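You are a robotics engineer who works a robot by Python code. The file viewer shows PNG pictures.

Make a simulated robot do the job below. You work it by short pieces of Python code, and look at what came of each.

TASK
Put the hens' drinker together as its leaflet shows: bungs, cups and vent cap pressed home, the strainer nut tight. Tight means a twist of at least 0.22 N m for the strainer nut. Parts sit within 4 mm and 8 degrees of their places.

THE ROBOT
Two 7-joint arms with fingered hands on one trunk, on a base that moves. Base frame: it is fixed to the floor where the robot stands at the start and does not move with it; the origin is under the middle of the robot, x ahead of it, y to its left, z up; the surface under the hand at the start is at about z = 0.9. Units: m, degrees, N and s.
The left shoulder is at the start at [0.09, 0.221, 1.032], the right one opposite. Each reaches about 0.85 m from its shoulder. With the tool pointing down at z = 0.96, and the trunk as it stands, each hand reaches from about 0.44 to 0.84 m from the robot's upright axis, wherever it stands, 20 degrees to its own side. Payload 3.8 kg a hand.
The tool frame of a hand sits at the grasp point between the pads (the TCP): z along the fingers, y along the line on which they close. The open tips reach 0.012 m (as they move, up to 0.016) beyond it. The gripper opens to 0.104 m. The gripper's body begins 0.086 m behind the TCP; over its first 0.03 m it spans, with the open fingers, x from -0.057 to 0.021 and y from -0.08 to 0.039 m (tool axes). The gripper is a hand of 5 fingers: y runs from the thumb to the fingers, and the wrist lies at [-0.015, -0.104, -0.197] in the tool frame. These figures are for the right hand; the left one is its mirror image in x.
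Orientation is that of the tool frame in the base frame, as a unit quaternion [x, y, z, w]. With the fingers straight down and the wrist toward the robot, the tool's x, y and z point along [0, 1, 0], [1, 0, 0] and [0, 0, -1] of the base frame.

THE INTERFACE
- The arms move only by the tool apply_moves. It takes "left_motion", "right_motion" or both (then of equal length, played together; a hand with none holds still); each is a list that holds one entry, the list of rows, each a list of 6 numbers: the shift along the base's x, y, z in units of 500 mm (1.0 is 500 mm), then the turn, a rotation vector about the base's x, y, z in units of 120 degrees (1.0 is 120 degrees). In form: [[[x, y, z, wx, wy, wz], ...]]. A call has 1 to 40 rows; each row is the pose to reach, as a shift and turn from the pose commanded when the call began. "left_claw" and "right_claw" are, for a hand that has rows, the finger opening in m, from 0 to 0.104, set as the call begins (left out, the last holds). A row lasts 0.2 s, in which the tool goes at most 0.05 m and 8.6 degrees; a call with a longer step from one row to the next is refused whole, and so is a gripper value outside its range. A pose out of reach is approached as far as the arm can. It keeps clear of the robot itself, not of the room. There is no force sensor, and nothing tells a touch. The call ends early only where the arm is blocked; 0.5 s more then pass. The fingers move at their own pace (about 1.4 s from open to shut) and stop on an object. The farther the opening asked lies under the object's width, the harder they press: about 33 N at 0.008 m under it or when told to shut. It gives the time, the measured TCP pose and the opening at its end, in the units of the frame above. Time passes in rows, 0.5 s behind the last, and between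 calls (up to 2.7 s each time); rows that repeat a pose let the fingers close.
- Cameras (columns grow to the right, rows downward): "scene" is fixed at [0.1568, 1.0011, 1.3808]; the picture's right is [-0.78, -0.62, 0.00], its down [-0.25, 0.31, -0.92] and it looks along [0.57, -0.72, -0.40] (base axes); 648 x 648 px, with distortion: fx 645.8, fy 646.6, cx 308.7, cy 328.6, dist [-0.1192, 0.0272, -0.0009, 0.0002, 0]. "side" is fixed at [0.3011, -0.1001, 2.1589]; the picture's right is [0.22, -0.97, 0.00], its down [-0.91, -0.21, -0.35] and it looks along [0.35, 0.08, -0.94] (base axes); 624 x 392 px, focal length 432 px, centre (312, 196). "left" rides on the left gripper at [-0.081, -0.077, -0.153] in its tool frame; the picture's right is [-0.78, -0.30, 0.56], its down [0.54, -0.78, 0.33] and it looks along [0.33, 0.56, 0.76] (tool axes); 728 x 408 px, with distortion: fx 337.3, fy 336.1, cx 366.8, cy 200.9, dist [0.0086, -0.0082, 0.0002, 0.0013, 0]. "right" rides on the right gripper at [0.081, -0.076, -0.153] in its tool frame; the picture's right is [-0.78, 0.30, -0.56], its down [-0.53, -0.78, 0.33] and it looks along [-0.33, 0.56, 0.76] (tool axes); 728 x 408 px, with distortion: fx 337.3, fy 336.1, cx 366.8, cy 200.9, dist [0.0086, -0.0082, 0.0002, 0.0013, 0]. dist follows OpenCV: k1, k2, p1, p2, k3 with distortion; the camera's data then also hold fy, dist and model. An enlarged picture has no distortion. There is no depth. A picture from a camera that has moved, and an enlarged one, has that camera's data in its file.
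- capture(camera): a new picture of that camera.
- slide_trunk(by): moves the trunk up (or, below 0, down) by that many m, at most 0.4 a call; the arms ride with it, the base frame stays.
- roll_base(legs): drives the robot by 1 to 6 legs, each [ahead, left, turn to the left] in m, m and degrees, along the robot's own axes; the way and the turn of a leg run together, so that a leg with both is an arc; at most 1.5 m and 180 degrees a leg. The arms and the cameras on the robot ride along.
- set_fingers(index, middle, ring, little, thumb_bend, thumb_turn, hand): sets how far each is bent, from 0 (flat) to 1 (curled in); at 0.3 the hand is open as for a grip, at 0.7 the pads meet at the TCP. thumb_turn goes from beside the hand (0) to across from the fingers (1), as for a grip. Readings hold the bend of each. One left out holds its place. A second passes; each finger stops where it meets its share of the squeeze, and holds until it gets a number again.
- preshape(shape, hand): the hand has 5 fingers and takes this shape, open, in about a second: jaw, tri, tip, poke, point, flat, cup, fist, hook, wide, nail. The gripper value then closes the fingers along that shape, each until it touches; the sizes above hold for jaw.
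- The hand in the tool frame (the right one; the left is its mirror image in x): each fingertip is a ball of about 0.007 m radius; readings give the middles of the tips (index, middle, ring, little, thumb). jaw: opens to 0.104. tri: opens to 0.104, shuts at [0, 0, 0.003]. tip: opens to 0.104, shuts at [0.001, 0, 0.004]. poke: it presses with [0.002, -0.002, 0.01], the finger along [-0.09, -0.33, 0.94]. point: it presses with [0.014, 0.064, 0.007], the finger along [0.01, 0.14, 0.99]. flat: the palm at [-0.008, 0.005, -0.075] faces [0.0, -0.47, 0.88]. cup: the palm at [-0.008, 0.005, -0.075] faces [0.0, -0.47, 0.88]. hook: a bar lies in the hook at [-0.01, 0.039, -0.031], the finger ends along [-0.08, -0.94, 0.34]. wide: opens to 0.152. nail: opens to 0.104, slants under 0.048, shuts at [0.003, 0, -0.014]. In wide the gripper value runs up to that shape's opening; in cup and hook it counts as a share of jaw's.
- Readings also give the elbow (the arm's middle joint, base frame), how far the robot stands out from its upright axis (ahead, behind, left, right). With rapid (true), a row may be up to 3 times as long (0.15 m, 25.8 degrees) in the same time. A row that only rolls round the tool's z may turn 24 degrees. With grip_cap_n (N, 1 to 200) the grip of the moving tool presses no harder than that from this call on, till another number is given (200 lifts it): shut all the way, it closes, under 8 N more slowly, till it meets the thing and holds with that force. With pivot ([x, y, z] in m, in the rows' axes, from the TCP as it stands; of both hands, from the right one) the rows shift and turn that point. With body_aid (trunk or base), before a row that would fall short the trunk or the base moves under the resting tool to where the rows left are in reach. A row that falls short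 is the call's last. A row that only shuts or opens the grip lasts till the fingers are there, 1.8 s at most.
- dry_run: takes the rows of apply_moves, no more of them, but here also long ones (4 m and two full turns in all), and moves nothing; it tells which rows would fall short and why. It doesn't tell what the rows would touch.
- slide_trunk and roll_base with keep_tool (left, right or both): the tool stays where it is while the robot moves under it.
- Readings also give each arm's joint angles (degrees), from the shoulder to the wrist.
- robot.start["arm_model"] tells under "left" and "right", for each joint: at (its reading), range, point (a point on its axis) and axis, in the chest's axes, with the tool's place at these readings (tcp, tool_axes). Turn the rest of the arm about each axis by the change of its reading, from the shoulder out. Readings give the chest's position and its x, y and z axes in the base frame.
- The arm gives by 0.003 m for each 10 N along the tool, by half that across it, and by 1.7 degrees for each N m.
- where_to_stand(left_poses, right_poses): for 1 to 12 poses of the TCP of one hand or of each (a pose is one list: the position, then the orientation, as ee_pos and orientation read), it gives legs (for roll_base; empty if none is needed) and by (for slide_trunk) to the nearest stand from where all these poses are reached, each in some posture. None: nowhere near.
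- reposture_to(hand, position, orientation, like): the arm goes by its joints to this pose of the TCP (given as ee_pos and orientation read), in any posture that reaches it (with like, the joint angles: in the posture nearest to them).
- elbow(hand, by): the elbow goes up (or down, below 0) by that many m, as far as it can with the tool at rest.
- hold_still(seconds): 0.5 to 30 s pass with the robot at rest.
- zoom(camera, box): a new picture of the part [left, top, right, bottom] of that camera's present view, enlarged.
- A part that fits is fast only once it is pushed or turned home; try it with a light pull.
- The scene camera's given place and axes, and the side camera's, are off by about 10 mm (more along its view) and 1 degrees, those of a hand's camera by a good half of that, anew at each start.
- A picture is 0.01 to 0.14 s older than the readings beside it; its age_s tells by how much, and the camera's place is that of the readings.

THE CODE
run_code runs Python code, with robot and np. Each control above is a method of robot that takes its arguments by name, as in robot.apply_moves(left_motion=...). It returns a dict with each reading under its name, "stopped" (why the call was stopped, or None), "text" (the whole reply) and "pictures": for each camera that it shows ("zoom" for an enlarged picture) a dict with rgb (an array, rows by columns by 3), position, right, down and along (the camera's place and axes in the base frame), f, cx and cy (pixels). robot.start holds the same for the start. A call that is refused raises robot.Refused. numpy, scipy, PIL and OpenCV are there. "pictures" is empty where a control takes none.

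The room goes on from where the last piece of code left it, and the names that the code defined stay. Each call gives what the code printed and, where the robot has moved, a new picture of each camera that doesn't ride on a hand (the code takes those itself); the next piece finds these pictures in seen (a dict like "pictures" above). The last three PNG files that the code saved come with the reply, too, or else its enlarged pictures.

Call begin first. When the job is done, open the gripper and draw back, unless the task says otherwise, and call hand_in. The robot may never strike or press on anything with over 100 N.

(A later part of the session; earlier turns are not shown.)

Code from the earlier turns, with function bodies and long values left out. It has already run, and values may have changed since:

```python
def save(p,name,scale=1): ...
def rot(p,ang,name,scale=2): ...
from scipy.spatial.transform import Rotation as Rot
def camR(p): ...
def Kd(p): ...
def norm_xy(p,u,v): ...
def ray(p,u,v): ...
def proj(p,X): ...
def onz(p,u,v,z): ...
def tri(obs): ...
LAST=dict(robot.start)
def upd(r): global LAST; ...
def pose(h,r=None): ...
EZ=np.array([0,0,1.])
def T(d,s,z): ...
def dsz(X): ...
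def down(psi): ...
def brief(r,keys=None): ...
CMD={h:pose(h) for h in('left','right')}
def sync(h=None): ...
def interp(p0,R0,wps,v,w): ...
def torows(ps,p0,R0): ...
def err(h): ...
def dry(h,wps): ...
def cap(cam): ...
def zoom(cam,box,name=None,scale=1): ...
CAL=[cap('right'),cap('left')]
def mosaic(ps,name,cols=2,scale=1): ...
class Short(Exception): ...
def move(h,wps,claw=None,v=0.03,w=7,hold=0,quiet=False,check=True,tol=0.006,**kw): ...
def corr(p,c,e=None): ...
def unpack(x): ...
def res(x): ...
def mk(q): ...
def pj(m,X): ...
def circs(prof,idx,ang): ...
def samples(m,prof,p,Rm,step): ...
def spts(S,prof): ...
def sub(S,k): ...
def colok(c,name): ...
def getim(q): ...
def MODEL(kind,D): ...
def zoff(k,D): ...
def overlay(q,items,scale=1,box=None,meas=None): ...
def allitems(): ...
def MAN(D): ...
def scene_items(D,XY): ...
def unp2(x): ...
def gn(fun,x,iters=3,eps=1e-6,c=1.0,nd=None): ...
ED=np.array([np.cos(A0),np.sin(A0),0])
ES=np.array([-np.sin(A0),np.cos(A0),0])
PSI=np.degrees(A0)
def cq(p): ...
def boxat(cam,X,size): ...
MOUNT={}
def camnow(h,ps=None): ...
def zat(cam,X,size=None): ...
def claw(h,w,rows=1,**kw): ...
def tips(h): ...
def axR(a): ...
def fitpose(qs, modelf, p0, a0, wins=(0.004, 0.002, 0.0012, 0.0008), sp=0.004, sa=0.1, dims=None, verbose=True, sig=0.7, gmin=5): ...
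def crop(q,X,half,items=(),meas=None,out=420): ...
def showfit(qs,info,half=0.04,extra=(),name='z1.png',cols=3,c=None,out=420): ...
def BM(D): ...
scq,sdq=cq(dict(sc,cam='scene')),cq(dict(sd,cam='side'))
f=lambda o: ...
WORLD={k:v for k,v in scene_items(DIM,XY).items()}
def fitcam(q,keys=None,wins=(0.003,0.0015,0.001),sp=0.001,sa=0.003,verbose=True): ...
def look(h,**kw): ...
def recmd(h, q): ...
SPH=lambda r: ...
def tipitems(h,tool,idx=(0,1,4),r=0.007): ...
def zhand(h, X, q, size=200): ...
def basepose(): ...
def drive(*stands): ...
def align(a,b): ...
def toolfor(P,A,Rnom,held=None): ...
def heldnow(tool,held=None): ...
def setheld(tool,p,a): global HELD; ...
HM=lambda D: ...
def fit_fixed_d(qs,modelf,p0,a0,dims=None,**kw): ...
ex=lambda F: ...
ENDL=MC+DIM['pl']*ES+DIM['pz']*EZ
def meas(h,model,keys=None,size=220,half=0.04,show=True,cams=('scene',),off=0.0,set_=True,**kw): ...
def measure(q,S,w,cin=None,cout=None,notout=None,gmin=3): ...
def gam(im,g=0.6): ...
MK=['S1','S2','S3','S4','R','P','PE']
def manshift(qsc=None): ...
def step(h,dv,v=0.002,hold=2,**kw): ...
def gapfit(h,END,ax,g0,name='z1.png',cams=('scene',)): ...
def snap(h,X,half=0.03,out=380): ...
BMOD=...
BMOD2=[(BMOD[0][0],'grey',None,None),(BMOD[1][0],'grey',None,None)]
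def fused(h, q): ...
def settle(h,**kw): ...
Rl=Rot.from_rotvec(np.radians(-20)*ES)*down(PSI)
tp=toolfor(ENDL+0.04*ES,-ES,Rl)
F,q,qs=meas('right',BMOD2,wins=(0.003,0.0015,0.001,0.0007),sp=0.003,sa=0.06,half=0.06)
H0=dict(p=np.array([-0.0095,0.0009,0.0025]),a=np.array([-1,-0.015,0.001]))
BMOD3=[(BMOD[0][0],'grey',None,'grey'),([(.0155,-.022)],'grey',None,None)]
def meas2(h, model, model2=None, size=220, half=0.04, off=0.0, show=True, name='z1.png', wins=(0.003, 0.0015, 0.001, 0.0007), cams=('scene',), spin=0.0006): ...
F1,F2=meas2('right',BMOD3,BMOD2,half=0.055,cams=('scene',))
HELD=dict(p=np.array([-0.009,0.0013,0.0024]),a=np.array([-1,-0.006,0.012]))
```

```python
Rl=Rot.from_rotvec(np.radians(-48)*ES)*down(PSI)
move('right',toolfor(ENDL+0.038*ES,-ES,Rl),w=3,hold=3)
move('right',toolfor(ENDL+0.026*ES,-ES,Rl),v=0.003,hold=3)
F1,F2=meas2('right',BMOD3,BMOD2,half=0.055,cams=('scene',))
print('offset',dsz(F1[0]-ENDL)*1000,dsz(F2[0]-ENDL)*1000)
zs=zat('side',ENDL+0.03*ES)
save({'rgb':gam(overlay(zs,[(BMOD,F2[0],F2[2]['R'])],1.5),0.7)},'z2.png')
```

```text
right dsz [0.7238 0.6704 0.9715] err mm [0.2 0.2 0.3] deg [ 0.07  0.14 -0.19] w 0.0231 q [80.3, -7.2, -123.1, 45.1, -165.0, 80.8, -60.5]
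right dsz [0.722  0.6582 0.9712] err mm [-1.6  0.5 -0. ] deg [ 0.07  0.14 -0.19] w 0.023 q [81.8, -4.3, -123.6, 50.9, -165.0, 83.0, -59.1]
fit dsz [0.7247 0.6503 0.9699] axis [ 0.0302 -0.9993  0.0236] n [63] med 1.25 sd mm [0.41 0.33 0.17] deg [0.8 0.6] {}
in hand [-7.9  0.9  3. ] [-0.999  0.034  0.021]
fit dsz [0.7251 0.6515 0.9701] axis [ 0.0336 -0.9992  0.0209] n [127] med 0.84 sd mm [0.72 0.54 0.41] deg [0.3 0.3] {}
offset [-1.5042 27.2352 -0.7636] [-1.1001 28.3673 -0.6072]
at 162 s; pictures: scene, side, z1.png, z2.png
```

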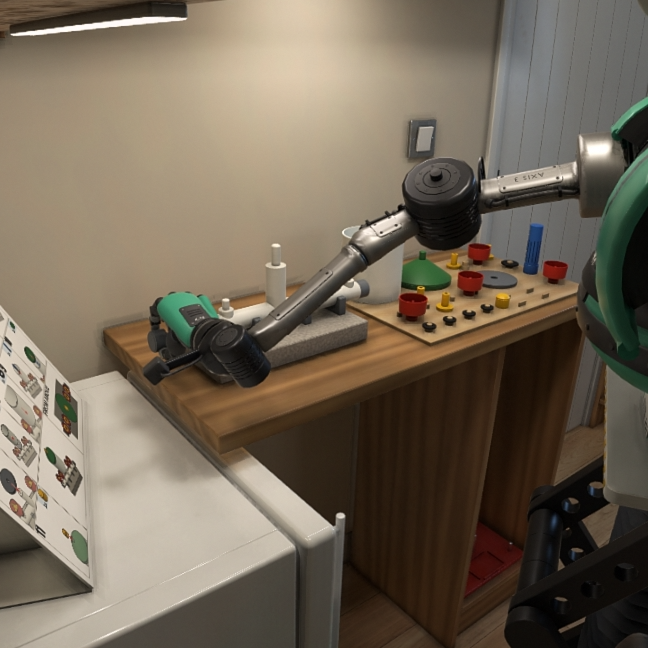

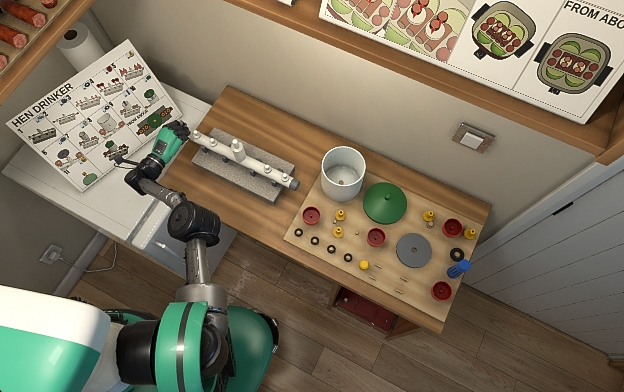

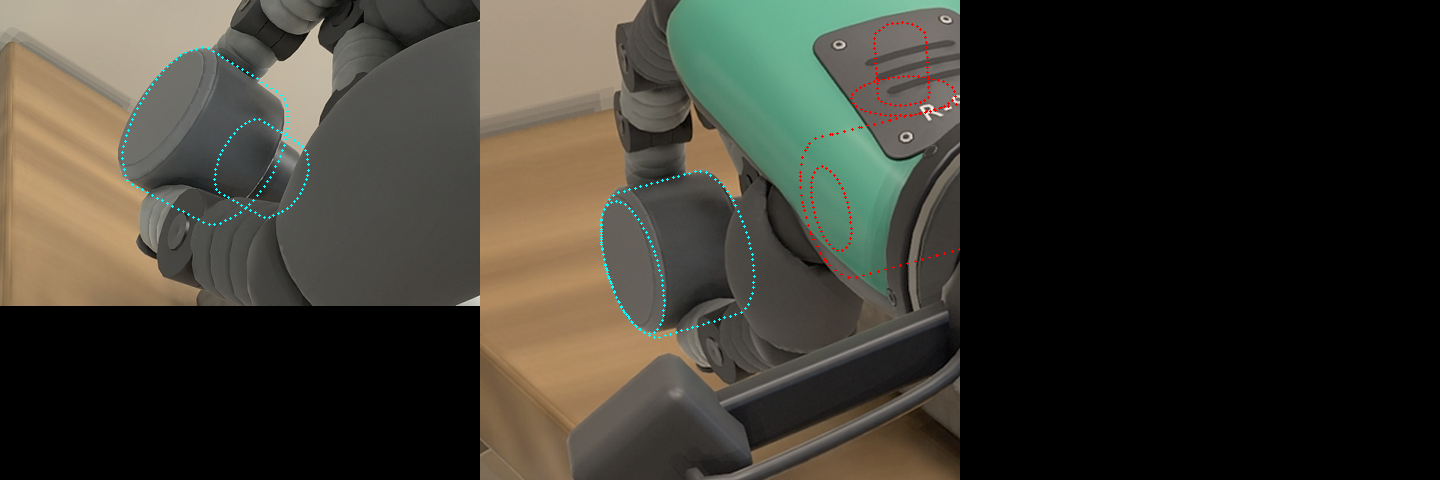

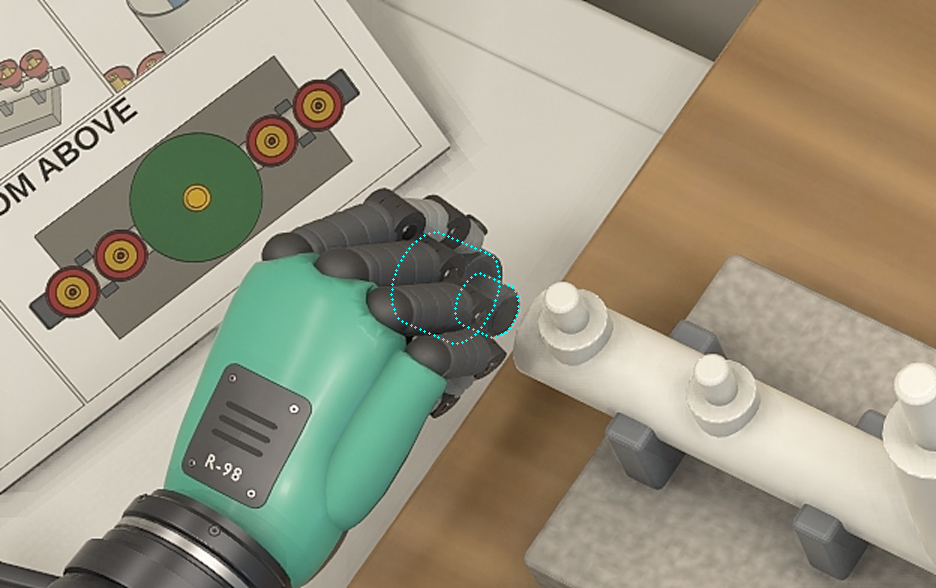

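```python
_colok=colok
def colok(c,name):
    if name=='grey':
        r,g,b=c[...,0],c[...,1],c[...,2];mx=c.max(-1);mn=c.min(-1)
        return (mx-mn<0.27*mx+4)&(mx>20)&(mx<170)
    return _colok(c,name)
BMOD3=[(BMOD[0][0],'grey',None,'grey'),([(.015,-.022)],'grey',None,None)]
BMOD2=[(BMOD[0][0],'grey',None,None),(BMOD[1][0],'grey',None,None),([(.015,-.022)],'grey',None,None)]
F1,F2=meas2('right',BMOD3,BMOD2,half=0.03,cams=('scene',),off=-0.008)
print('offset',dsz(F1[0]-ENDL)*1000,dsz(F2[0]-ENDL)*1000)
```

```text
fit dsz [0.7249 0.6506 0.9701] axis [ 0.0644 -0.9976 -0.0245] n [152] med 0.92 sd mm [0.36 0.27 0.15] deg [0.3 0.4] {}
in hand [-7.6  1.1  3. ] [-0.997  0.022  0.078]
fit dsz [0.7251 0.6514 0.9701] axis [ 0.0683 -0.9972 -0.0316] n [129] med 0.9 sd mm [0.73 0.55 0.42] deg [0.2 0.3] {}
offset [-1.34   27.4642 -0.5699] [-1.09   28.3188 -0.5646]
at 162 s; pictures: z1.png
```

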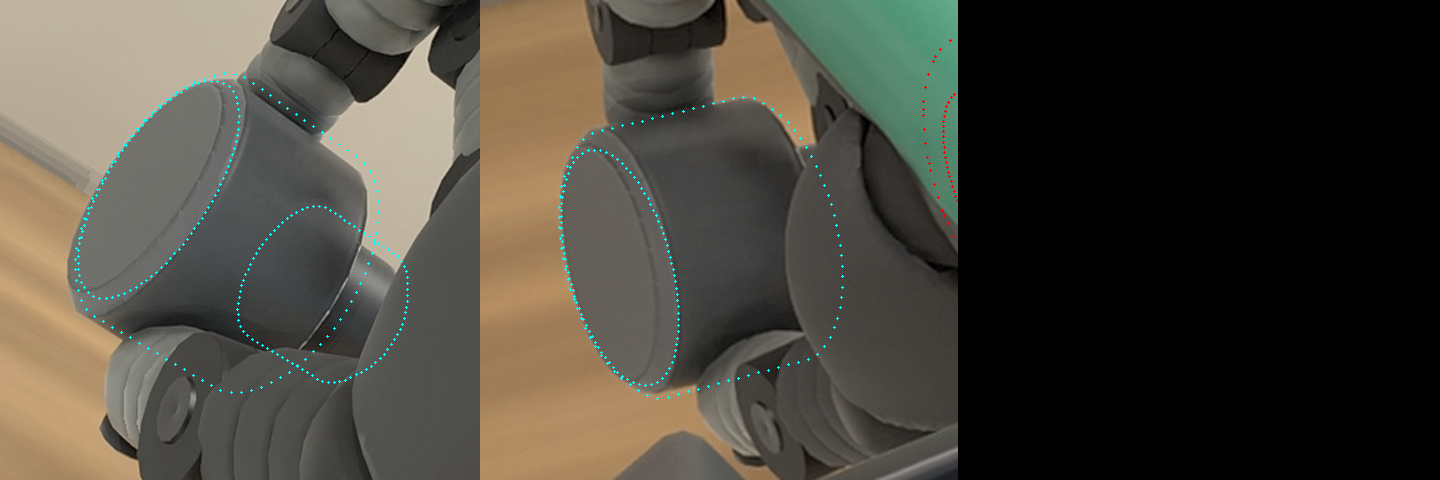

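```python
r=robot.capture(camera='right');print([k for k in r if k not in('pictures',)]);p=r['pictures']['right']
def toolof(p,h):
    R=Rot.from_matrix(camR(p).T@MOUNT[h][1]);return np.array(p['position'])-R.apply(MOUNT[h][0]),R
t=toolof(p,'right');print(dsz(t[0]),dsz(pose('right')[0]),np.degrees((t[1]*pose('right')[1].inv()).as_rotvec()))
print(r['text'][:300])
for p in CAL[:18]:
    t=toolof(p,p['cam']);print(((t[0]-p['tool'][0])*1000).round(1),end=' ')
```

```text
['stopped', 'text', 'taken']
[0.7236 0.6591 0.9709] [0.722  0.6582 0.9712] [ 0.0605 -0.0935  0.2188]
taken
[1.1 0.1 0.1] [ 1.4  2.3 -0.9] [ 0.4 -0.4 -0.1] [-0.1  1.2 -1.2] [-1.  -0.8 -1. ] [ 0.1 -2.8  1.6] [-0.3 -0.7 -0.9] [ 0.8 -1.  -0.4] [ 0.7 -0.2  1.3] [-0.2 -0.4 -1.5] [-0.1  0.7  2.2] [2.2 1.3 2.3] [-0.6  0.1 -0.4] [1.1 0.9 2.4] [ 1. -0.  1.] [1.6 2.1 1.3] [-0.3 -0.4  1.1] [ 0.4 -0.1  2. ]
at 162 s; pictures: none, as the robot has not moved
```

```python
# nominal mount from pictures at rest
for h in('left','right'):
    print(h,MOUNT[h][0])
def _fin(p,cam):
    p=dict(p);p['cam']=cam
    if cam in('left','right'):
        p['tool']=toolof(p,cam);p['cmd']=CMD[cam]
        LAST[cam+'_ee_pos']=p['tool'][0].tolist();LAST[cam+'_orientation']=p['tool'][1].as_quat().tolist()
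    return p
MOUNT['right']=(np.array([0.0812,-0.0763,-0.153]),MOUNT['right'][1]);MOUNT['left']=(np.array([-0.0812,-0.0763,-0.153]),MOUNT['left'][1])
def cap(cam): return _fin(robot.capture(camera=cam)['pictures'][cam],cam)
def zoom(cam,box,name=None,scale=1):
    p=_fin(robot.zoom(camera=cam,box=[int(round(b)) for b in box])['pictures']['zoom'],cam)
    if name: save(p,name,scale)
    return p
r=robot.hold_still(seconds=1);p=robot.capture(camera='right')['pictures']['right'];tp,tR=pose('right',r)
print(tR.inv().apply(p['position']-tp),np.degrees(Rot.from_matrix(camR(p)@tR.as_matrix()@MOUNT['right'][1].T).as_rotvec()))
p=robot.capture(camera='left')['pictures']['left'];tp,tR=pose('left',r)
print(tR.inv().apply(p['position']-tp),np.degrees(Rot.from_matrix(camR(p)@tR.as_matrix()@MOUNT['left'][1].T).as_rotvec()))
```

```text
left [-0.0808 -0.0776 -0.1522]
right [ 0.0814 -0.0773 -0.1528]
[ 0.0817 -0.0768 -0.1517] [-0.1814  0.1177 -0.221 ]
[-0.0795 -0.0772 -0.1525] [-0.0939  0.1846  0.1954]
at 163 s; pictures: scene, side
```

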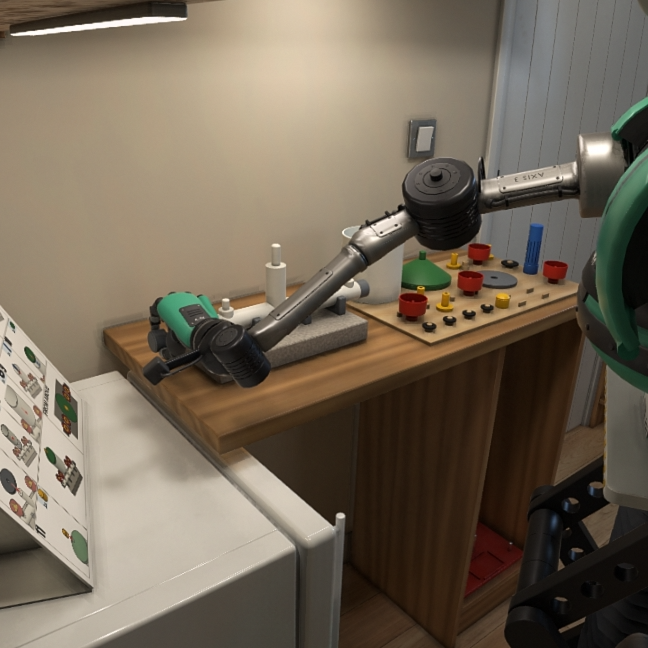

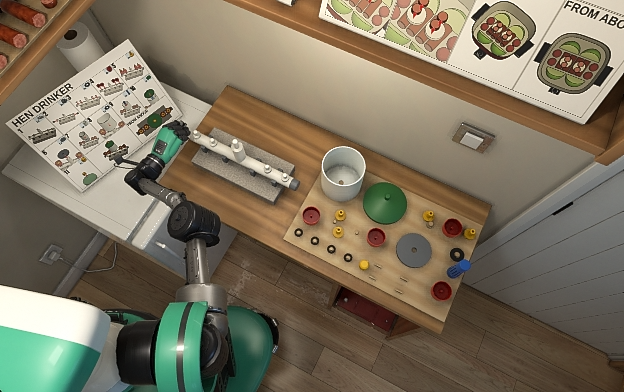

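```python
Mx=np.diag([-1.,1,1]);ps=[];Rs=[]
for p in CAL[2:18]:
    tp,tR=p['tool'];t=tR.inv().apply(p['position']-tp);Rm=camR(p)@tR.as_matrix()
    if p['cam']=='left': t=Mx@t;Rm=Mx@Rm@Mx
    ps.append(t);Rs.append(Rm)
Rm=Rot.from_matrix(Rs).mean().as_matrix();print(np.mean(ps,0),np.std(ps,0),Rm,np.degrees((Rot.from_matrix(Rs)*Rot.from_matrix(Rm).inv()).as_rotvec()).std(0))
t=np.array([0.081,-0.0765,-0.153]);MOUNT={'right':(t,Rm),'left':(Mx@t,Mx@Rm@Mx)}
BMOD=[([(.0148,-.022),(.0168,-.020),(.0168,-.001),(.016,0)],'grey',None,'grey'),([(.0095,0),(.0095,.012),(.0075,.014)],'grey',None,'grey')]
BMOD3=[(BMOD[0][0],'grey',None,'grey'),([(.0148,-.022)],'grey',None,None)]
BMOD2=[(BMOD[0][0],'grey',None,None),(BMOD[1][0],'grey',None,None),([(.0148,-.022)],'grey',None,None)]
def meas2(h,model,model2=None,size=220,half=0.04,off=0.0,show=True,name='z1.png',wins=(0.003,0.0015,0.001,0.0007),cams=('scene',),spin=0.0015):
    rd=pose(h);p,a=heldnow(rd);zh=cq(zoom(h,boxat(h,p+off*a,size)));tool=zh['tool'];p,a=heldnow(tool)
    F1=fitpose([zh],model2 or model,p,a,wins=(0.002,0.001,0.0007),sp=spin,sa=0.03)
    hp=dict(p=tool[1].inv().apply(F1[0]-tool[0]),a=tool[1].inv().apply(F1[1]));print('in hand',(hp['p']*1000).round(1),hp['a'].round(3))
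    pm=(F1[0]+heldnow(rd,hp)[0])/2
    zs=[zat(c,p+off*a) for c in cams]
    F2=fitpose(zs,model,pm,F1[1],wins=wins,sp=0.001,sa=0.01)
    if show: mosaic([gam(i,0.7) for i in showfit([zh],F1[2],half,name=None,c=F1[0]+off*F1[1],out=480)+showfit(zs,F2[2],half,[WORLD[k]+((255,0,0),) for k in MK],name=None,c=F2[0]+off*F2[1],out=480)],name,cols=1+len(zs))
    return F1,F2,hp
upd(r)
F1,F2,hp=meas2('right',BMOD3,BMOD2,half=0.03,cams=('scene',),off=-0.008)
print('offset',dsz(F1[0]-ENDL)*1000,dsz(F2[0]-ENDL)*1000, 'cmd says',dsz(heldnow(CMD['right'],hp)[0]-ENDL)*1000)
```

```text
[ 0.0808 -0.0771 -0.153 ] [0.0009 0.0008 0.0011] [[-0.7758  0.2961 -0.5571]
 [-0.5352 -0.7766  0.3325]
 [-0.3342  0.5561  0.761 ]] [0.089  0.0787 0.0852]
fit dsz [0.7235 0.6515 0.9693] axis [-0.0202 -0.9996 -0.0175] n [202] med 0.26 sd mm [0.4  0.29 0.12] deg [0.2 0.2] {}
in hand [-7.9  0.   1. ] [-0.999 -0.031  0.008]
fit dsz [0.7238 0.6523 0.9708] axis [-0.0215 -0.9997 -0.0148] n [139] med 0.17 sd mm [0.72 0.54 0.4 ] deg [0.2 0.3] {}
offset [-2.6816 28.3723 -1.4058] [-2.3737 29.2047  0.0952] cmd says [-1.9116 27.1327 -0.0292]
at 163 s; pictures: z1.png
```

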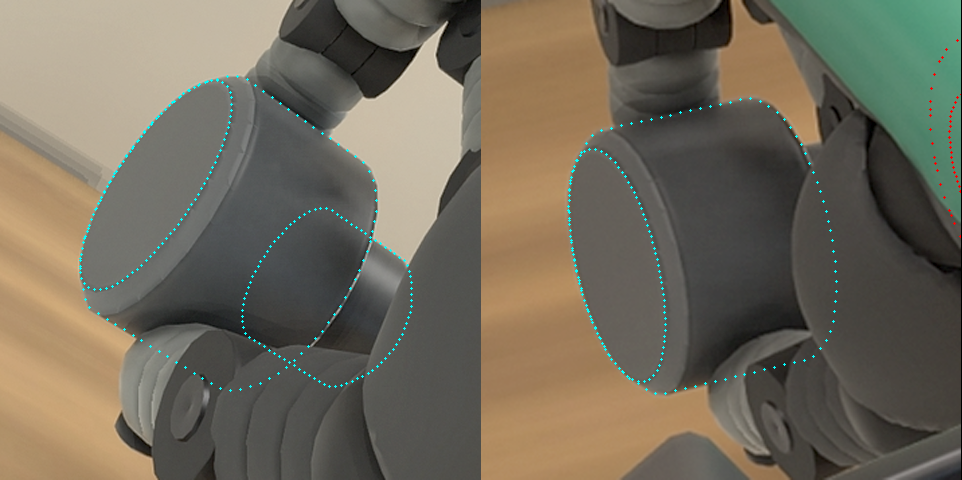

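```python
def adopt(h,F,hp=None):
    # make the commanded pose agree with where the held part is seen
    global HELD
    if hp: HELD=hp
    R=align(CMD[h][1].apply(HELD['a']),F[1])*CMD[h][1];CMD[h]=(F[0]-R.apply(HELD['p']),R)
adopt('right',F2,hp)
move('right',[toolfor(ENDL+0.024*ES,-ES,Rl),toolfor(ENDL+0.0165*ES,-ES,Rl)],v=0.003,hold=3)
F1,F2,hp=meas2('right',BMOD3,BMOD2,show=False,off=-0.008);o=dsz(F2[0]-ENDL)*1000;print('offset',o)
if abs(o[0])<1.2 and abs(o[2])<1.0:
    adopt('right',F2,hp)
    move('right',[toolfor(ENDL+0.015*ES,-ES,Rl),toolfor(ENDL+0.005*ES,-ES,Rl)],v=0.002,hold=3)
F1,F2,hp=meas2('right',BMOD3,BMOD2,half=0.04,off=-0.008);o=dsz(F2[0]-ENDL)*1000;print('offset',o)
save({'rgb':gam(zat('side',ENDL)['rgb'],0.7)},'z2.png')
```

```text
right dsz [0.7259 0.6458 0.9716] err mm [ 0.1 -1.7  0.5] deg [ 0.22 -0.01 -0.2 ] w 0.0231 q [83.7, -1.1, -125.1, 56.2, -165.0, 83.5, -58.1]
fit dsz [0.7258 0.6381 0.9708] axis [-0.0053 -1.     -0.0019] n [201] med 0.26 sd mm [0.4  0.28 0.11] deg [0.2 0.2] {}
in hand [-7.6 -0.4  0.4] [-1.    -0.03   0.007]
fit dsz [0.7268 0.6397 0.9717] axis [-0.0043 -1.     -0.0028] n [137] med 0.21 sd mm [0.71 0.55 0.4 ] deg [0.2 0.3] {}
offset [ 0.6127 16.6001  0.9891]
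clock: 166.1
right joints allow a turn about the tool's z of: [40.0, -40.0]
robot x, y, heading: [0.1909, 0.3316, 15.1]
err (array([-0.4119,  5.8718,  1.1781]), array([ 0.0125, -0.1821,  0.6024]))
Traceback (most recent call last):
  File "code48", line 12, in <module>
    move('right',[toolfor(ENDL+0.015*ES,-ES,Rl),toolfor(ENDL+0.005*ES,-ES,Rl)],v=0.002,hold=3)
    ~~~~^^^^^^^^^^^^^^^^^^^^^^^^^^^^^^^^^^^^^^^^^^^^^^^^^^^^^^^^^^^^^^^^^^^^^^^^^^^^^^^^^^^^^^
  File "code10", line 21, in move
    raise Short('move off')
Short: move off
at 166 s; pictures: scene, side, 359_zoom.png, 360_zoom.png
```

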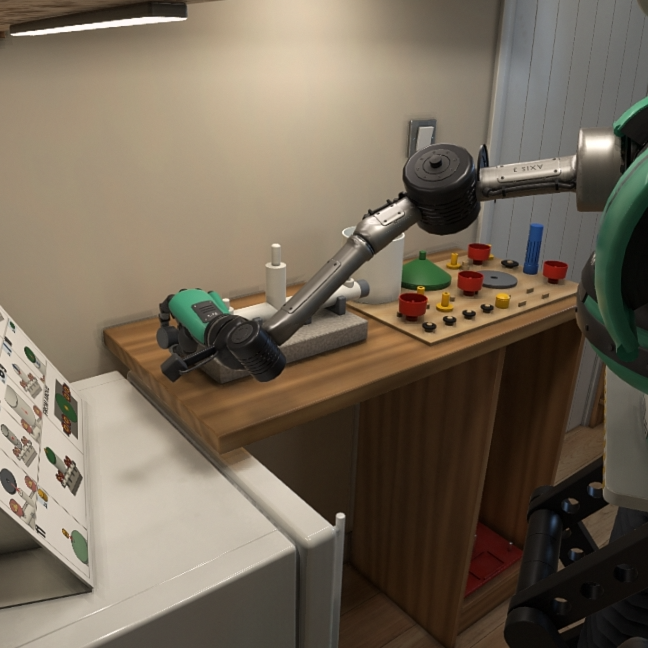

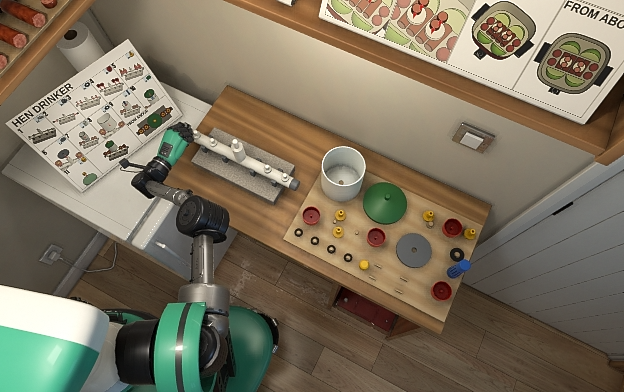

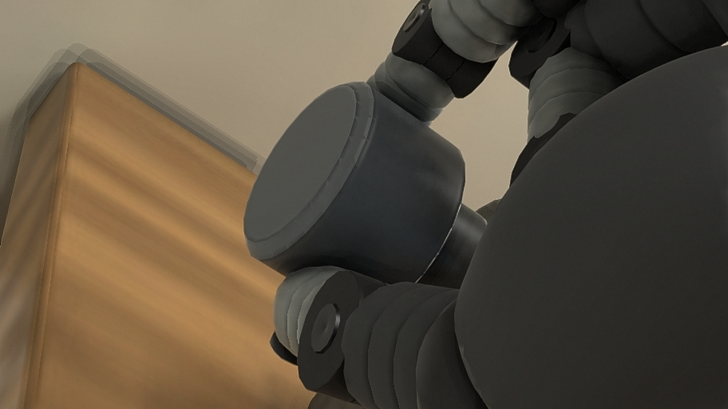

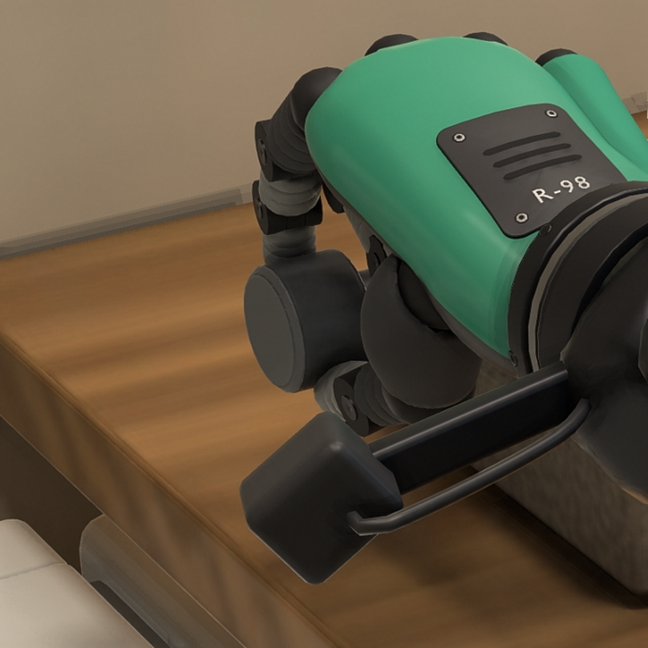

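```python
F1,F2,hp=meas2('right',BMOD3,BMOD2,half=0.04,off=-0.008);o=dsz(F2[0]-ENDL)*1000;print('offset',o)
print(dsz(CMD['right'][0]),dsz(pose('right')[0]),tips('right')*1000)
save({'rgb':gam(zat('side',ENDL)['rgb'],0.7)},'z2.png',1.6)
```

```text
fit dsz [0.7229 0.6351 0.9702] axis [ 0.1022 -0.9897 -0.1004] n [209] med 0.4 sd mm [0.38 0.26 0.11] deg [0.2 0.2] {}
in hand [-5.7 -0.8  1.1] [-0.989 -0.041  0.144]
fit dsz [0.7246 0.6371 0.9714] axis [ 0.1063 -0.9884 -0.1085] n [140] med 0.23 sd mm [0.71 0.55 0.4 ] deg [0.2 0.3] {}
offset [-1.6358 13.9738  0.7152]
[0.726  0.6358 0.971 ] [0.7225 0.6408 0.9713] [[  1.8  19.7   5.2]
 [ -8.7  -1.9 -58.5]
 [-25.7  -5.3 -65.3]
 [-36.7  -5.2 -70.8]
 [  3.  -21.6   3.2]]
at 166 s; pictures: z1.png, z2.png
```

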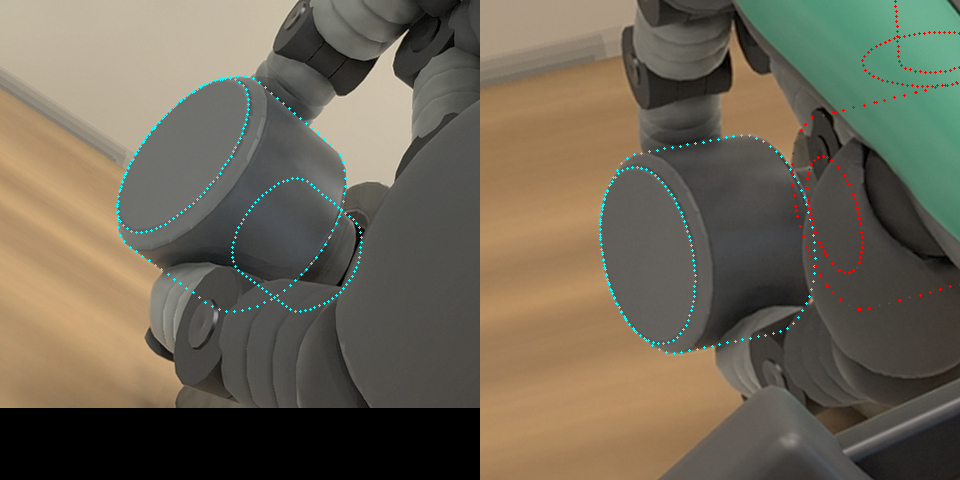

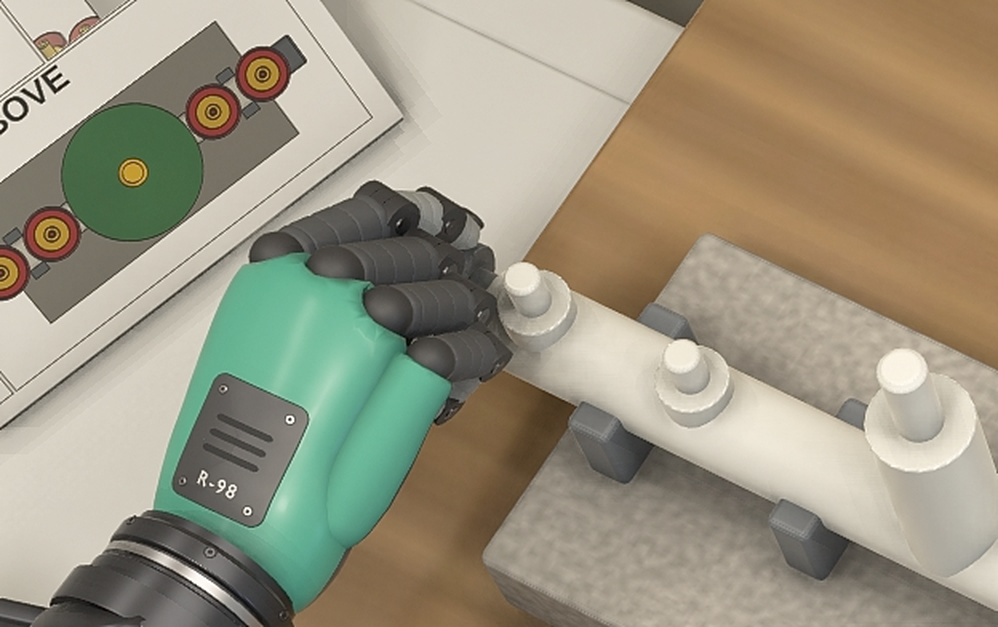

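```python
step('right',0.013*ES,v=0.003,tol=0.01)
F1,F2,hp=meas2('right',BMOD3,BMOD2,show=False,off=-0.008);print('offset',dsz(F2[0]-ENDL)*1000);adopt('right',F2,hp)
Rl=Rot.from_rotvec(np.radians(-15)*ES)*down(PSI)
move('right',toolfor(ENDL+0.024*ES,-ES,Rl),w=3,hold=3)
move('right',toolfor(ENDL+0.0175*ES,-ES,Rl),v=0.002,hold=3)
F1,F2,hp=meas2('right',BMOD3,BMOD2,half=0.04,off=-0.002);print('offset',dsz(F1[0]-ENDL)*1000,dsz(F2[0]-ENDL)*1000)
zh=cq(zoom('right',boxat('right',ENDL,121)))
save({'rgb':gam(overlay(zh,[WORLD['P']+((255,0,0),),WORLD['PE']+((255,0,0),),(BMOD,F1[0],F1[2]['R'])],1.5),0.6)},'z2.png')
```

```text
right dsz [0.7257 0.6486 0.9693] err mm [-0.4 -0.1 -1.7] deg [-0.27 -0.12 -0.15] w 0.0239 q [83.6, -1.9, -125.9, 55.2, -164.5, 83.1, -58.1]
fit dsz [0.7247 0.6389 0.9705] axis [ 0.0503 -0.9958  0.0764] n [206] med 0.35 sd mm [0.39 0.28 0.11] deg [0.2 0.2] {}
in hand [-8.9  0.  -0.1] [-0.998  0.058 -0.003]
fit dsz [0.7263 0.6409 0.9712] axis [ 0.0518 -0.9952  0.0829] n [138] med 0.25 sd mm [0.71 0.54 0.4 ] deg [0.2 0.3] {}
offset [ 0.065  17.7523  0.4665]
right dsz [0.7261 0.6548 0.9702] err mm [-0.9 -1.  -0.6] deg [ 0.6   0.06 -0.13] w 0.0238 q [87.3, 3.0, -108.1, 50.6, -136.8, 71.1, -80.5]
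right dsz [0.7258 0.6487 0.9709] err mm [-1.1 -0.5  0.1] deg [ 0.44  0.08 -0.15] w 0.0238 q [87.7, 4.7, -108.3, 53.2, -137.0, 71.6, -79.8]
fit dsz [0.7253 0.6402 0.9689] axis [-0.0532 -0.9977 -0.0411] n [189] med 0.65 sd mm [0.27 0.27 0.35] deg [0.3 0.3] {}
in hand [-7.9 -0.6  0.6] [-1.     0.001  0.015]
fit dsz [0.7249 0.6412 0.9686] axis [-0.0656 -0.9969 -0.0438] n [126] med 0.2 sd mm [0.72 0.55 0.41] deg [0.2 0.3] {}
offset [-0.9376 17.1204 -1.7898] [-1.3393 18.0674 -2.1156]
at 173 s; pictures: scene, side, z1.png, z2.png
```

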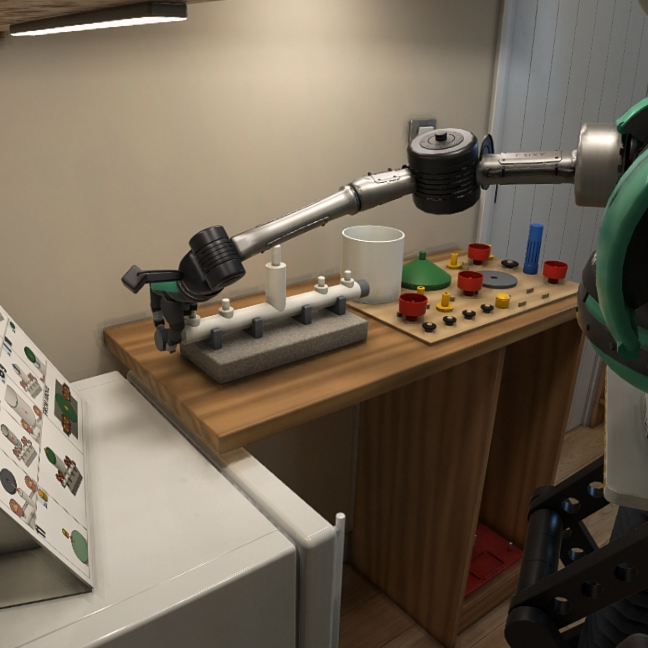

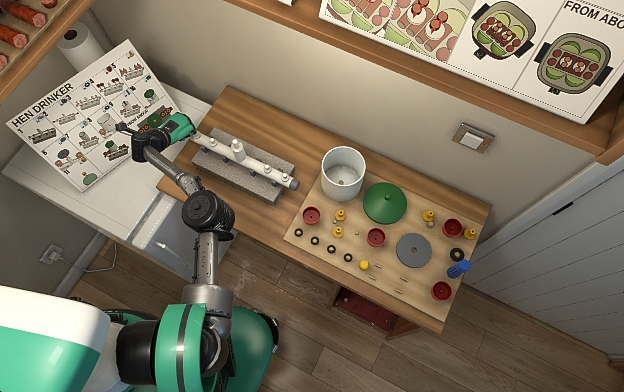

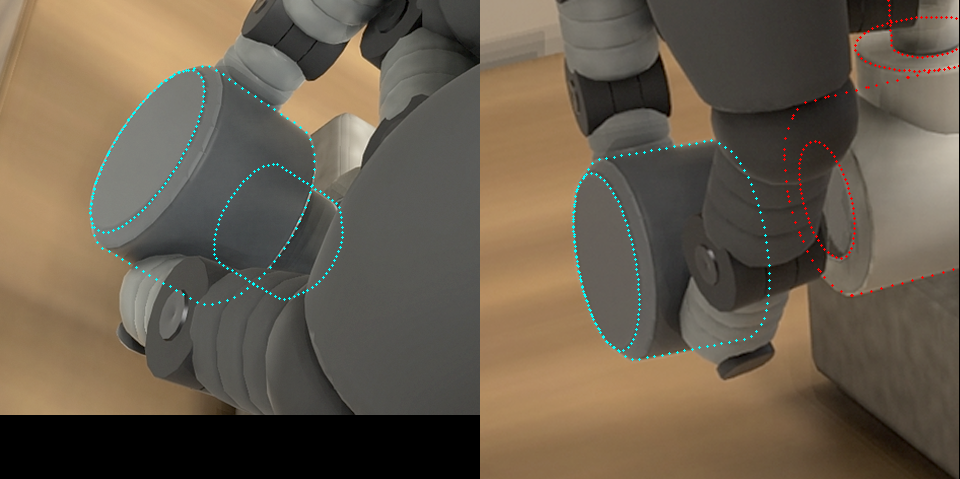

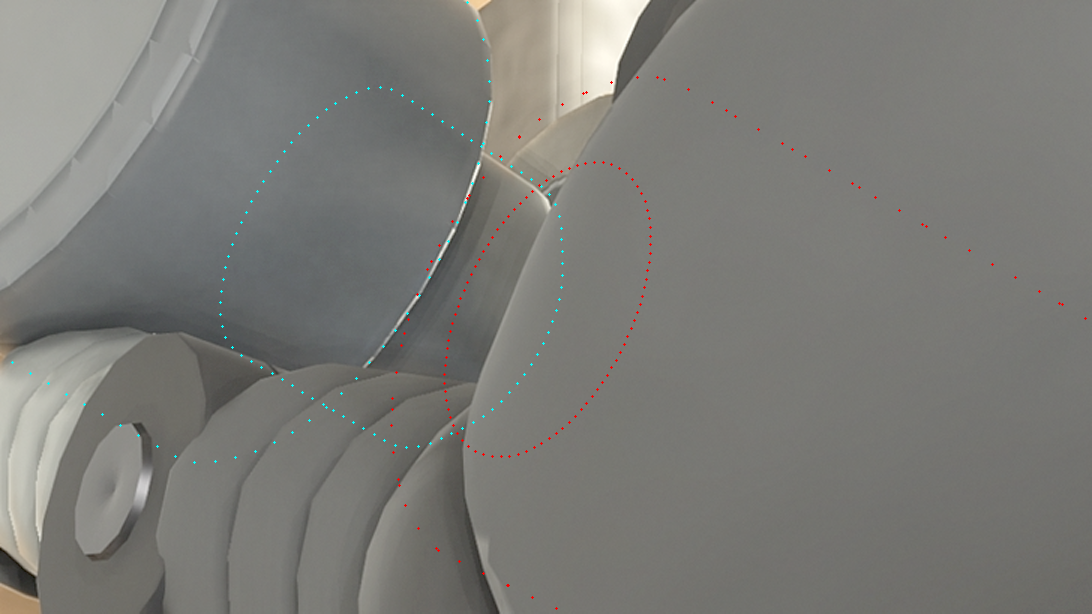

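```python
def joint(h,model,statics,zh,zs,p0,a0,model_fixed=None,wins=(0.0025,0.0015,0.001,0.0006),sp=0.003,sa=0.05,extra=(),cp=0.0008,ca=0.0016,verbose=True,swin=1.0):
    # zh: list of pictures of the hand camera (same pose); zs: other pictures; statics: items seen by the hand camera
    R0=axR(a0);x=np.zeros(11);pri=np.r_[[sp]*3,[sa]*2,[cp]*3,[ca]*3];z6=np.zeros(6)
    for z in zh+zs: getim(z)
    def st(x): return p0+x[:3],R0@Rot.from_rotvec([x[3],x[4],0]).as_matrix(),[mk(corr(z,z6,x[5:])) for z in zh]+[mk(z) for z in zs]
    al=zh+zs
    for wmm in wins:
        p,Rm,ms=st(x);L=[];LS=[]
        for i,(q,m) in enumerate(zip(al,ms)):
            pxmm=q['f']/((p-m['o'])@m['R'][2])
            for pc in (model if i<len(zh) or model_fixed is None else model_fixed):
                S=samples(m,pc[0],p,Rm,3)
                if S is None: continue
                S=measure(q,S,max(1.5,wmm*pxmm),*pc[1:4],gmin=4)
                if len(S['a'])>2: L.append((i,spts(S,pc[0]),S,max(0.6,0.00012*pxmm,0.3*wmm*pxmm)))
            if i<len(zh):
                for it in statics:
                    for j,pc in enumerate(it[0]):
                        cpt=it[1]+it[2][:,2]*pc[0][-1][1]
                        if abs(it[2][2,2])<0.5 and len(pc[0])==1 and (m['o']-cpt)@it[2][:,2]*np.sign(pc[0][0][1])<0.02: continue
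                        S=samples(m,pc[0],it[1],it[2],3)
                        if S is None: continue
                        px=q['f']/np.linalg.norm(cpt-m['o']);S=measure(q,S,max(1.5,swin*wmm*px),*pc[1:4],gmin=5)
                        if len(S['a'])>2: LS.append((i,spts(S,pc[0])@it[2].T+it[1],S,max(0.6,0.00015*px,0.3*wmm*px)))
        nd=sum(len(l[1]) for l in L+LS)
        def fun(x):
            p,Rm,ms=st(x)
            o=[((pj(ms[i],P@Rm.T+p)-S['m'])*S['n']).sum(1)/s for i,P,S,s in L]+[((pj(ms[i],P)-S['m'])*S['n']).sum(1)/s for i,P,S,s in LS]
            for i,P,uv in extra:
                c=pj(ms[i],P);k=np.linalg.norm(c-uv,axis=1).argmin();t=c[(k+1)%len(c)]-c[k-1];t/=np.linalg.norm(t);o.append([4*((c[k]-uv)@np.array([t[1],-t[0]]))/2.0])
            return np.concatenate(o+[3*x/pri])
        x,Hh=gn(fun,x,2,nd=nd)
    p,Rm,ms=st(x);sd=np.sqrt(np.diag(np.linalg.inv(Hh)))*3;r=fun(x)[:nd]
    tp,tR=zh[0]['tool'];tool=(tp+x[5:8],Rot.from_rotvec(x[8:])*tR);zc=[dict(corr(z,z6,x[5:]),tool=tool) for z in zh]
    hp=dict(p=tool[1].inv().apply(p-tool[0]),a=tool[1].inv().apply(Rm[:,2]))
    if verbose: print('joint dsz',dsz(p),'axis',dsz(Rm[:,2]).round(3),'n',[sum(len(l[1]) for l in L if l[0]==i) for i in range(len(al))],sum(len(l[1]) for l in LS),'med',np.median(np.abs(r)).round(2),'sd',(sd[:3]*1000).round(2),'cam err',(x[5:8]*1000).round(1),'in hand',(hp['p']*1000).round(1),hp['a'].round(3))
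    return (p,Rm[:,2],dict(model=model,p=p,R=Rm,qs=zc+zs,tool=tool)),hp
adopt('right',F2,hp)
move('right',toolfor(ENDL+0.0175*ES,-ES,Rl),v=0.002,w=1.5,hold=3)
F1,F2,hp=meas2('right',BMOD3,BMOD2,show=False);print('offset',dsz(F1[0]-ENDL)*1000,dsz(F2[0]-ENDL)*1000)
zh1=cq(zoom('right',boxat('right',ENDL+0.008*ES,121)));zh2=cq(zoom('right',boxat('right',F1[0],220)));zs=zat('scene',F1[0])
print(np.array(zh1['position'])-zh2['position'])
save({'rgb':gam(overlay(zh1,[WORLD['P']+((255,0,0),),WORLD['PE']+((255,0,0),)],2,(300,0,728,300)),0.6)},'z2.png')
```

```text
right dsz [0.7253 0.647  0.972 ] err mm [-1.7 -1.1  0.6] deg [-0.34  0.2   0.63] w 0.0238 q [88.3, 5.3, -109.0, 54.2, -136.9, 70.3, -83.5]
fit dsz [0.7248 0.6394 0.9713] axis [-0.0056 -1.     -0.0056] n [199] med 0.41 sd mm [0.28 0.26 0.33] deg [0.2 0.2] {}
in hand [-7.7 -0.8  0.6] [-1.    -0.017  0.02 ]
fit dsz [0.7249 0.6411 0.9702] axis [-0.0076 -1.     -0.0039] n [130] med 0.16 sd mm [0.72 0.55 0.41] deg [0.2 0.3] {}
offset [-1.3883 16.2438  0.6193] [-1.3162 17.987  -0.4564]
[0. 0. 0.]
at 174 s; pictures: scene, side, z2.png
```

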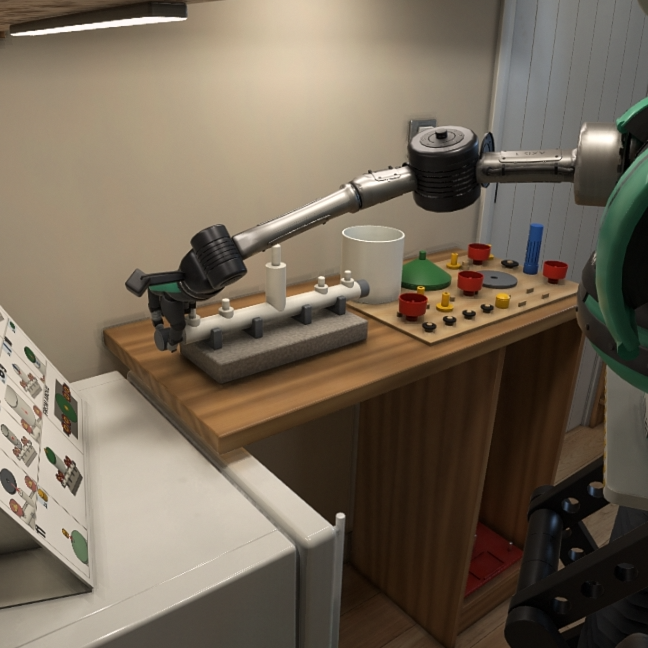

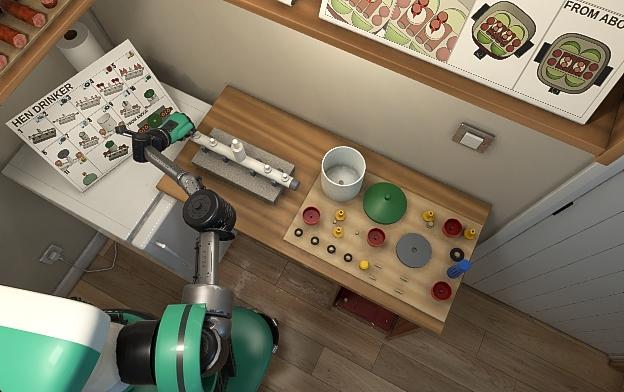

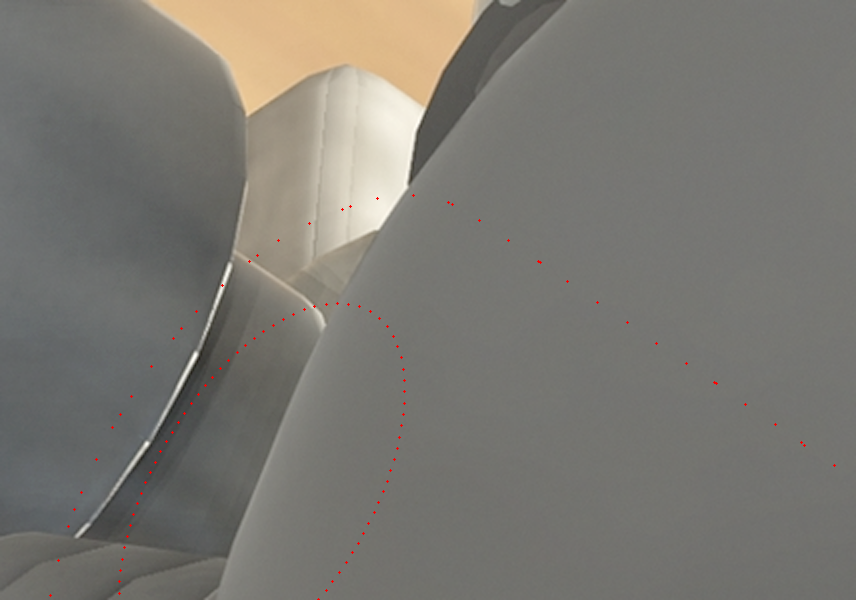

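```python
aa=np.linspace(0,2*np.pi,720,endpoint=False)
RIM=ENDL-0.001*ES+0.0168*(np.outer(np.cos(aa),ED)+np.outer(np.sin(aa),EZ))
ex=[(0,RIM,np.array(uv)) for uv in((447,140),(465,127.5),(486,116.5))]
J,hp=joint('right',BMOD2,[],[zh1,zh2],[zs],F2[0],F2[1],model_fixed=BMOD3,extra=ex,cp=0.001)
print('offset',dsz(J[0]-ENDL)*1000)
z=J[2]['qs'][0]
mosaic([gam(overlay(z,[WORLD['PE']+((255,0,0),),(BMOD,J[0],J[2]['R'])],1.6,(300,0,728,300)),0.6),gam(crop(zs,J[0],0.035,[(BMOD,J[0],J[2]['R'])],out=480),0.7)],'z2.png')
```

```text
joint dsz [0.7264 0.6405 0.9696] axis [-0.007 -1.    -0.004] n [142, 212, 128] 0 med 0.5 sd [0.37 0.31 0.27] cam err [ 1.4  1.2 -1.2] in hand [-8.  -0.4  1.2] [-1.    -0.019  0.018]
offset [ 0.1854 17.3947 -1.1083]
at 174 s; pictures: z2.png
```

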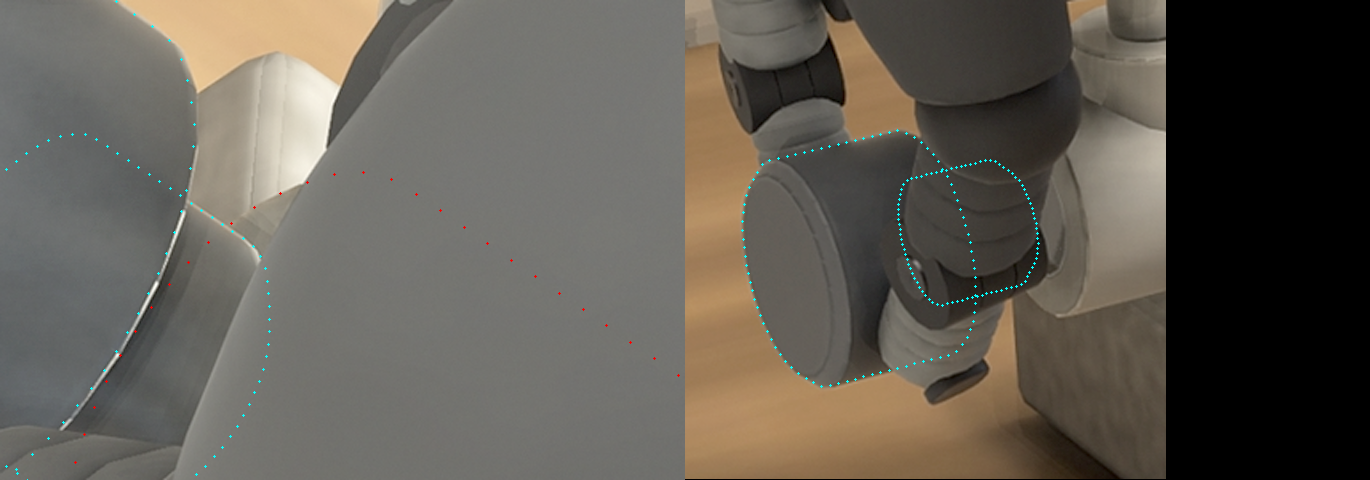

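```python
adopt('right',J,hp)
move('right',toolfor(ENDL+0.0165*ES,-ES,Rl),v=0.001,hold=3)
F1,F2,hp=meas2('right',BMOD3,BMOD2,show=False);print('offset',dsz(F2[0]-ENDL)*1000)
move('right',toolfor(ENDL+0.010*ES,-ES,Rl),v=0.0015,hold=3,tol=0.01)
F1,F2,hp=meas2('right',BMOD3,BMOD2,half=0.045);print('offset',dsz(F2[0]-ENDL)*1000)
```

```text
right dsz [0.7266 0.6468 0.9714] err mm [ 0.1 -0.9 -0.4] deg [ 0.07 -0.16  0.1 ] w 0.0238 q [88.5, 5.9, -109.1, 55.1, -137.0, 70.1, -83.5]
fit dsz [0.7242 0.6385 0.9705] axis [ 0.0024 -1.     -0.0085] n [200] med 0.4 sd mm [0.29 0.26 0.34] deg [0.2 0.2] {}
in hand [-7.8 -0.7  0.8] [-1.    -0.019  0.021]
fit dsz [0.7255 0.6399 0.9703] axis [ 0.0015 -1.     -0.0055] n [129] med 0.17 sd mm [0.72 0.55 0.41] deg [0.2 0.3] {}
offset [-0.7134 16.7629 -0.3761]
right dsz [0.7261 0.6394 0.9728] err mm [-0.6 -1.7  1. ] deg [ 0.07 -0.16  0.1 ] w 0.0232 q [89.0, 7.4, -109.3, 57.4, -137.2, 70.6, -82.9]
fit dsz [0.7248 0.6327 0.9716] axis [-0.0478 -0.9988  0.0142] n [198] med 0.35 sd mm [0.3  0.27 0.35] deg [0.2 0.2] {}
in hand [-7.6 -0.8  1.1] [-0.998 -0.064 -0.01 ]
fit dsz [0.7257 0.6342 0.9709] axis [-0.0522 -0.9985  0.015 ] n [126] med 0.18 sd mm [0.72 0.56 0.41] deg [0.2 0.3] {}
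offset [-0.5114 11.1118  0.1816]
at 177 s; pictures: scene, side, z1.png
```

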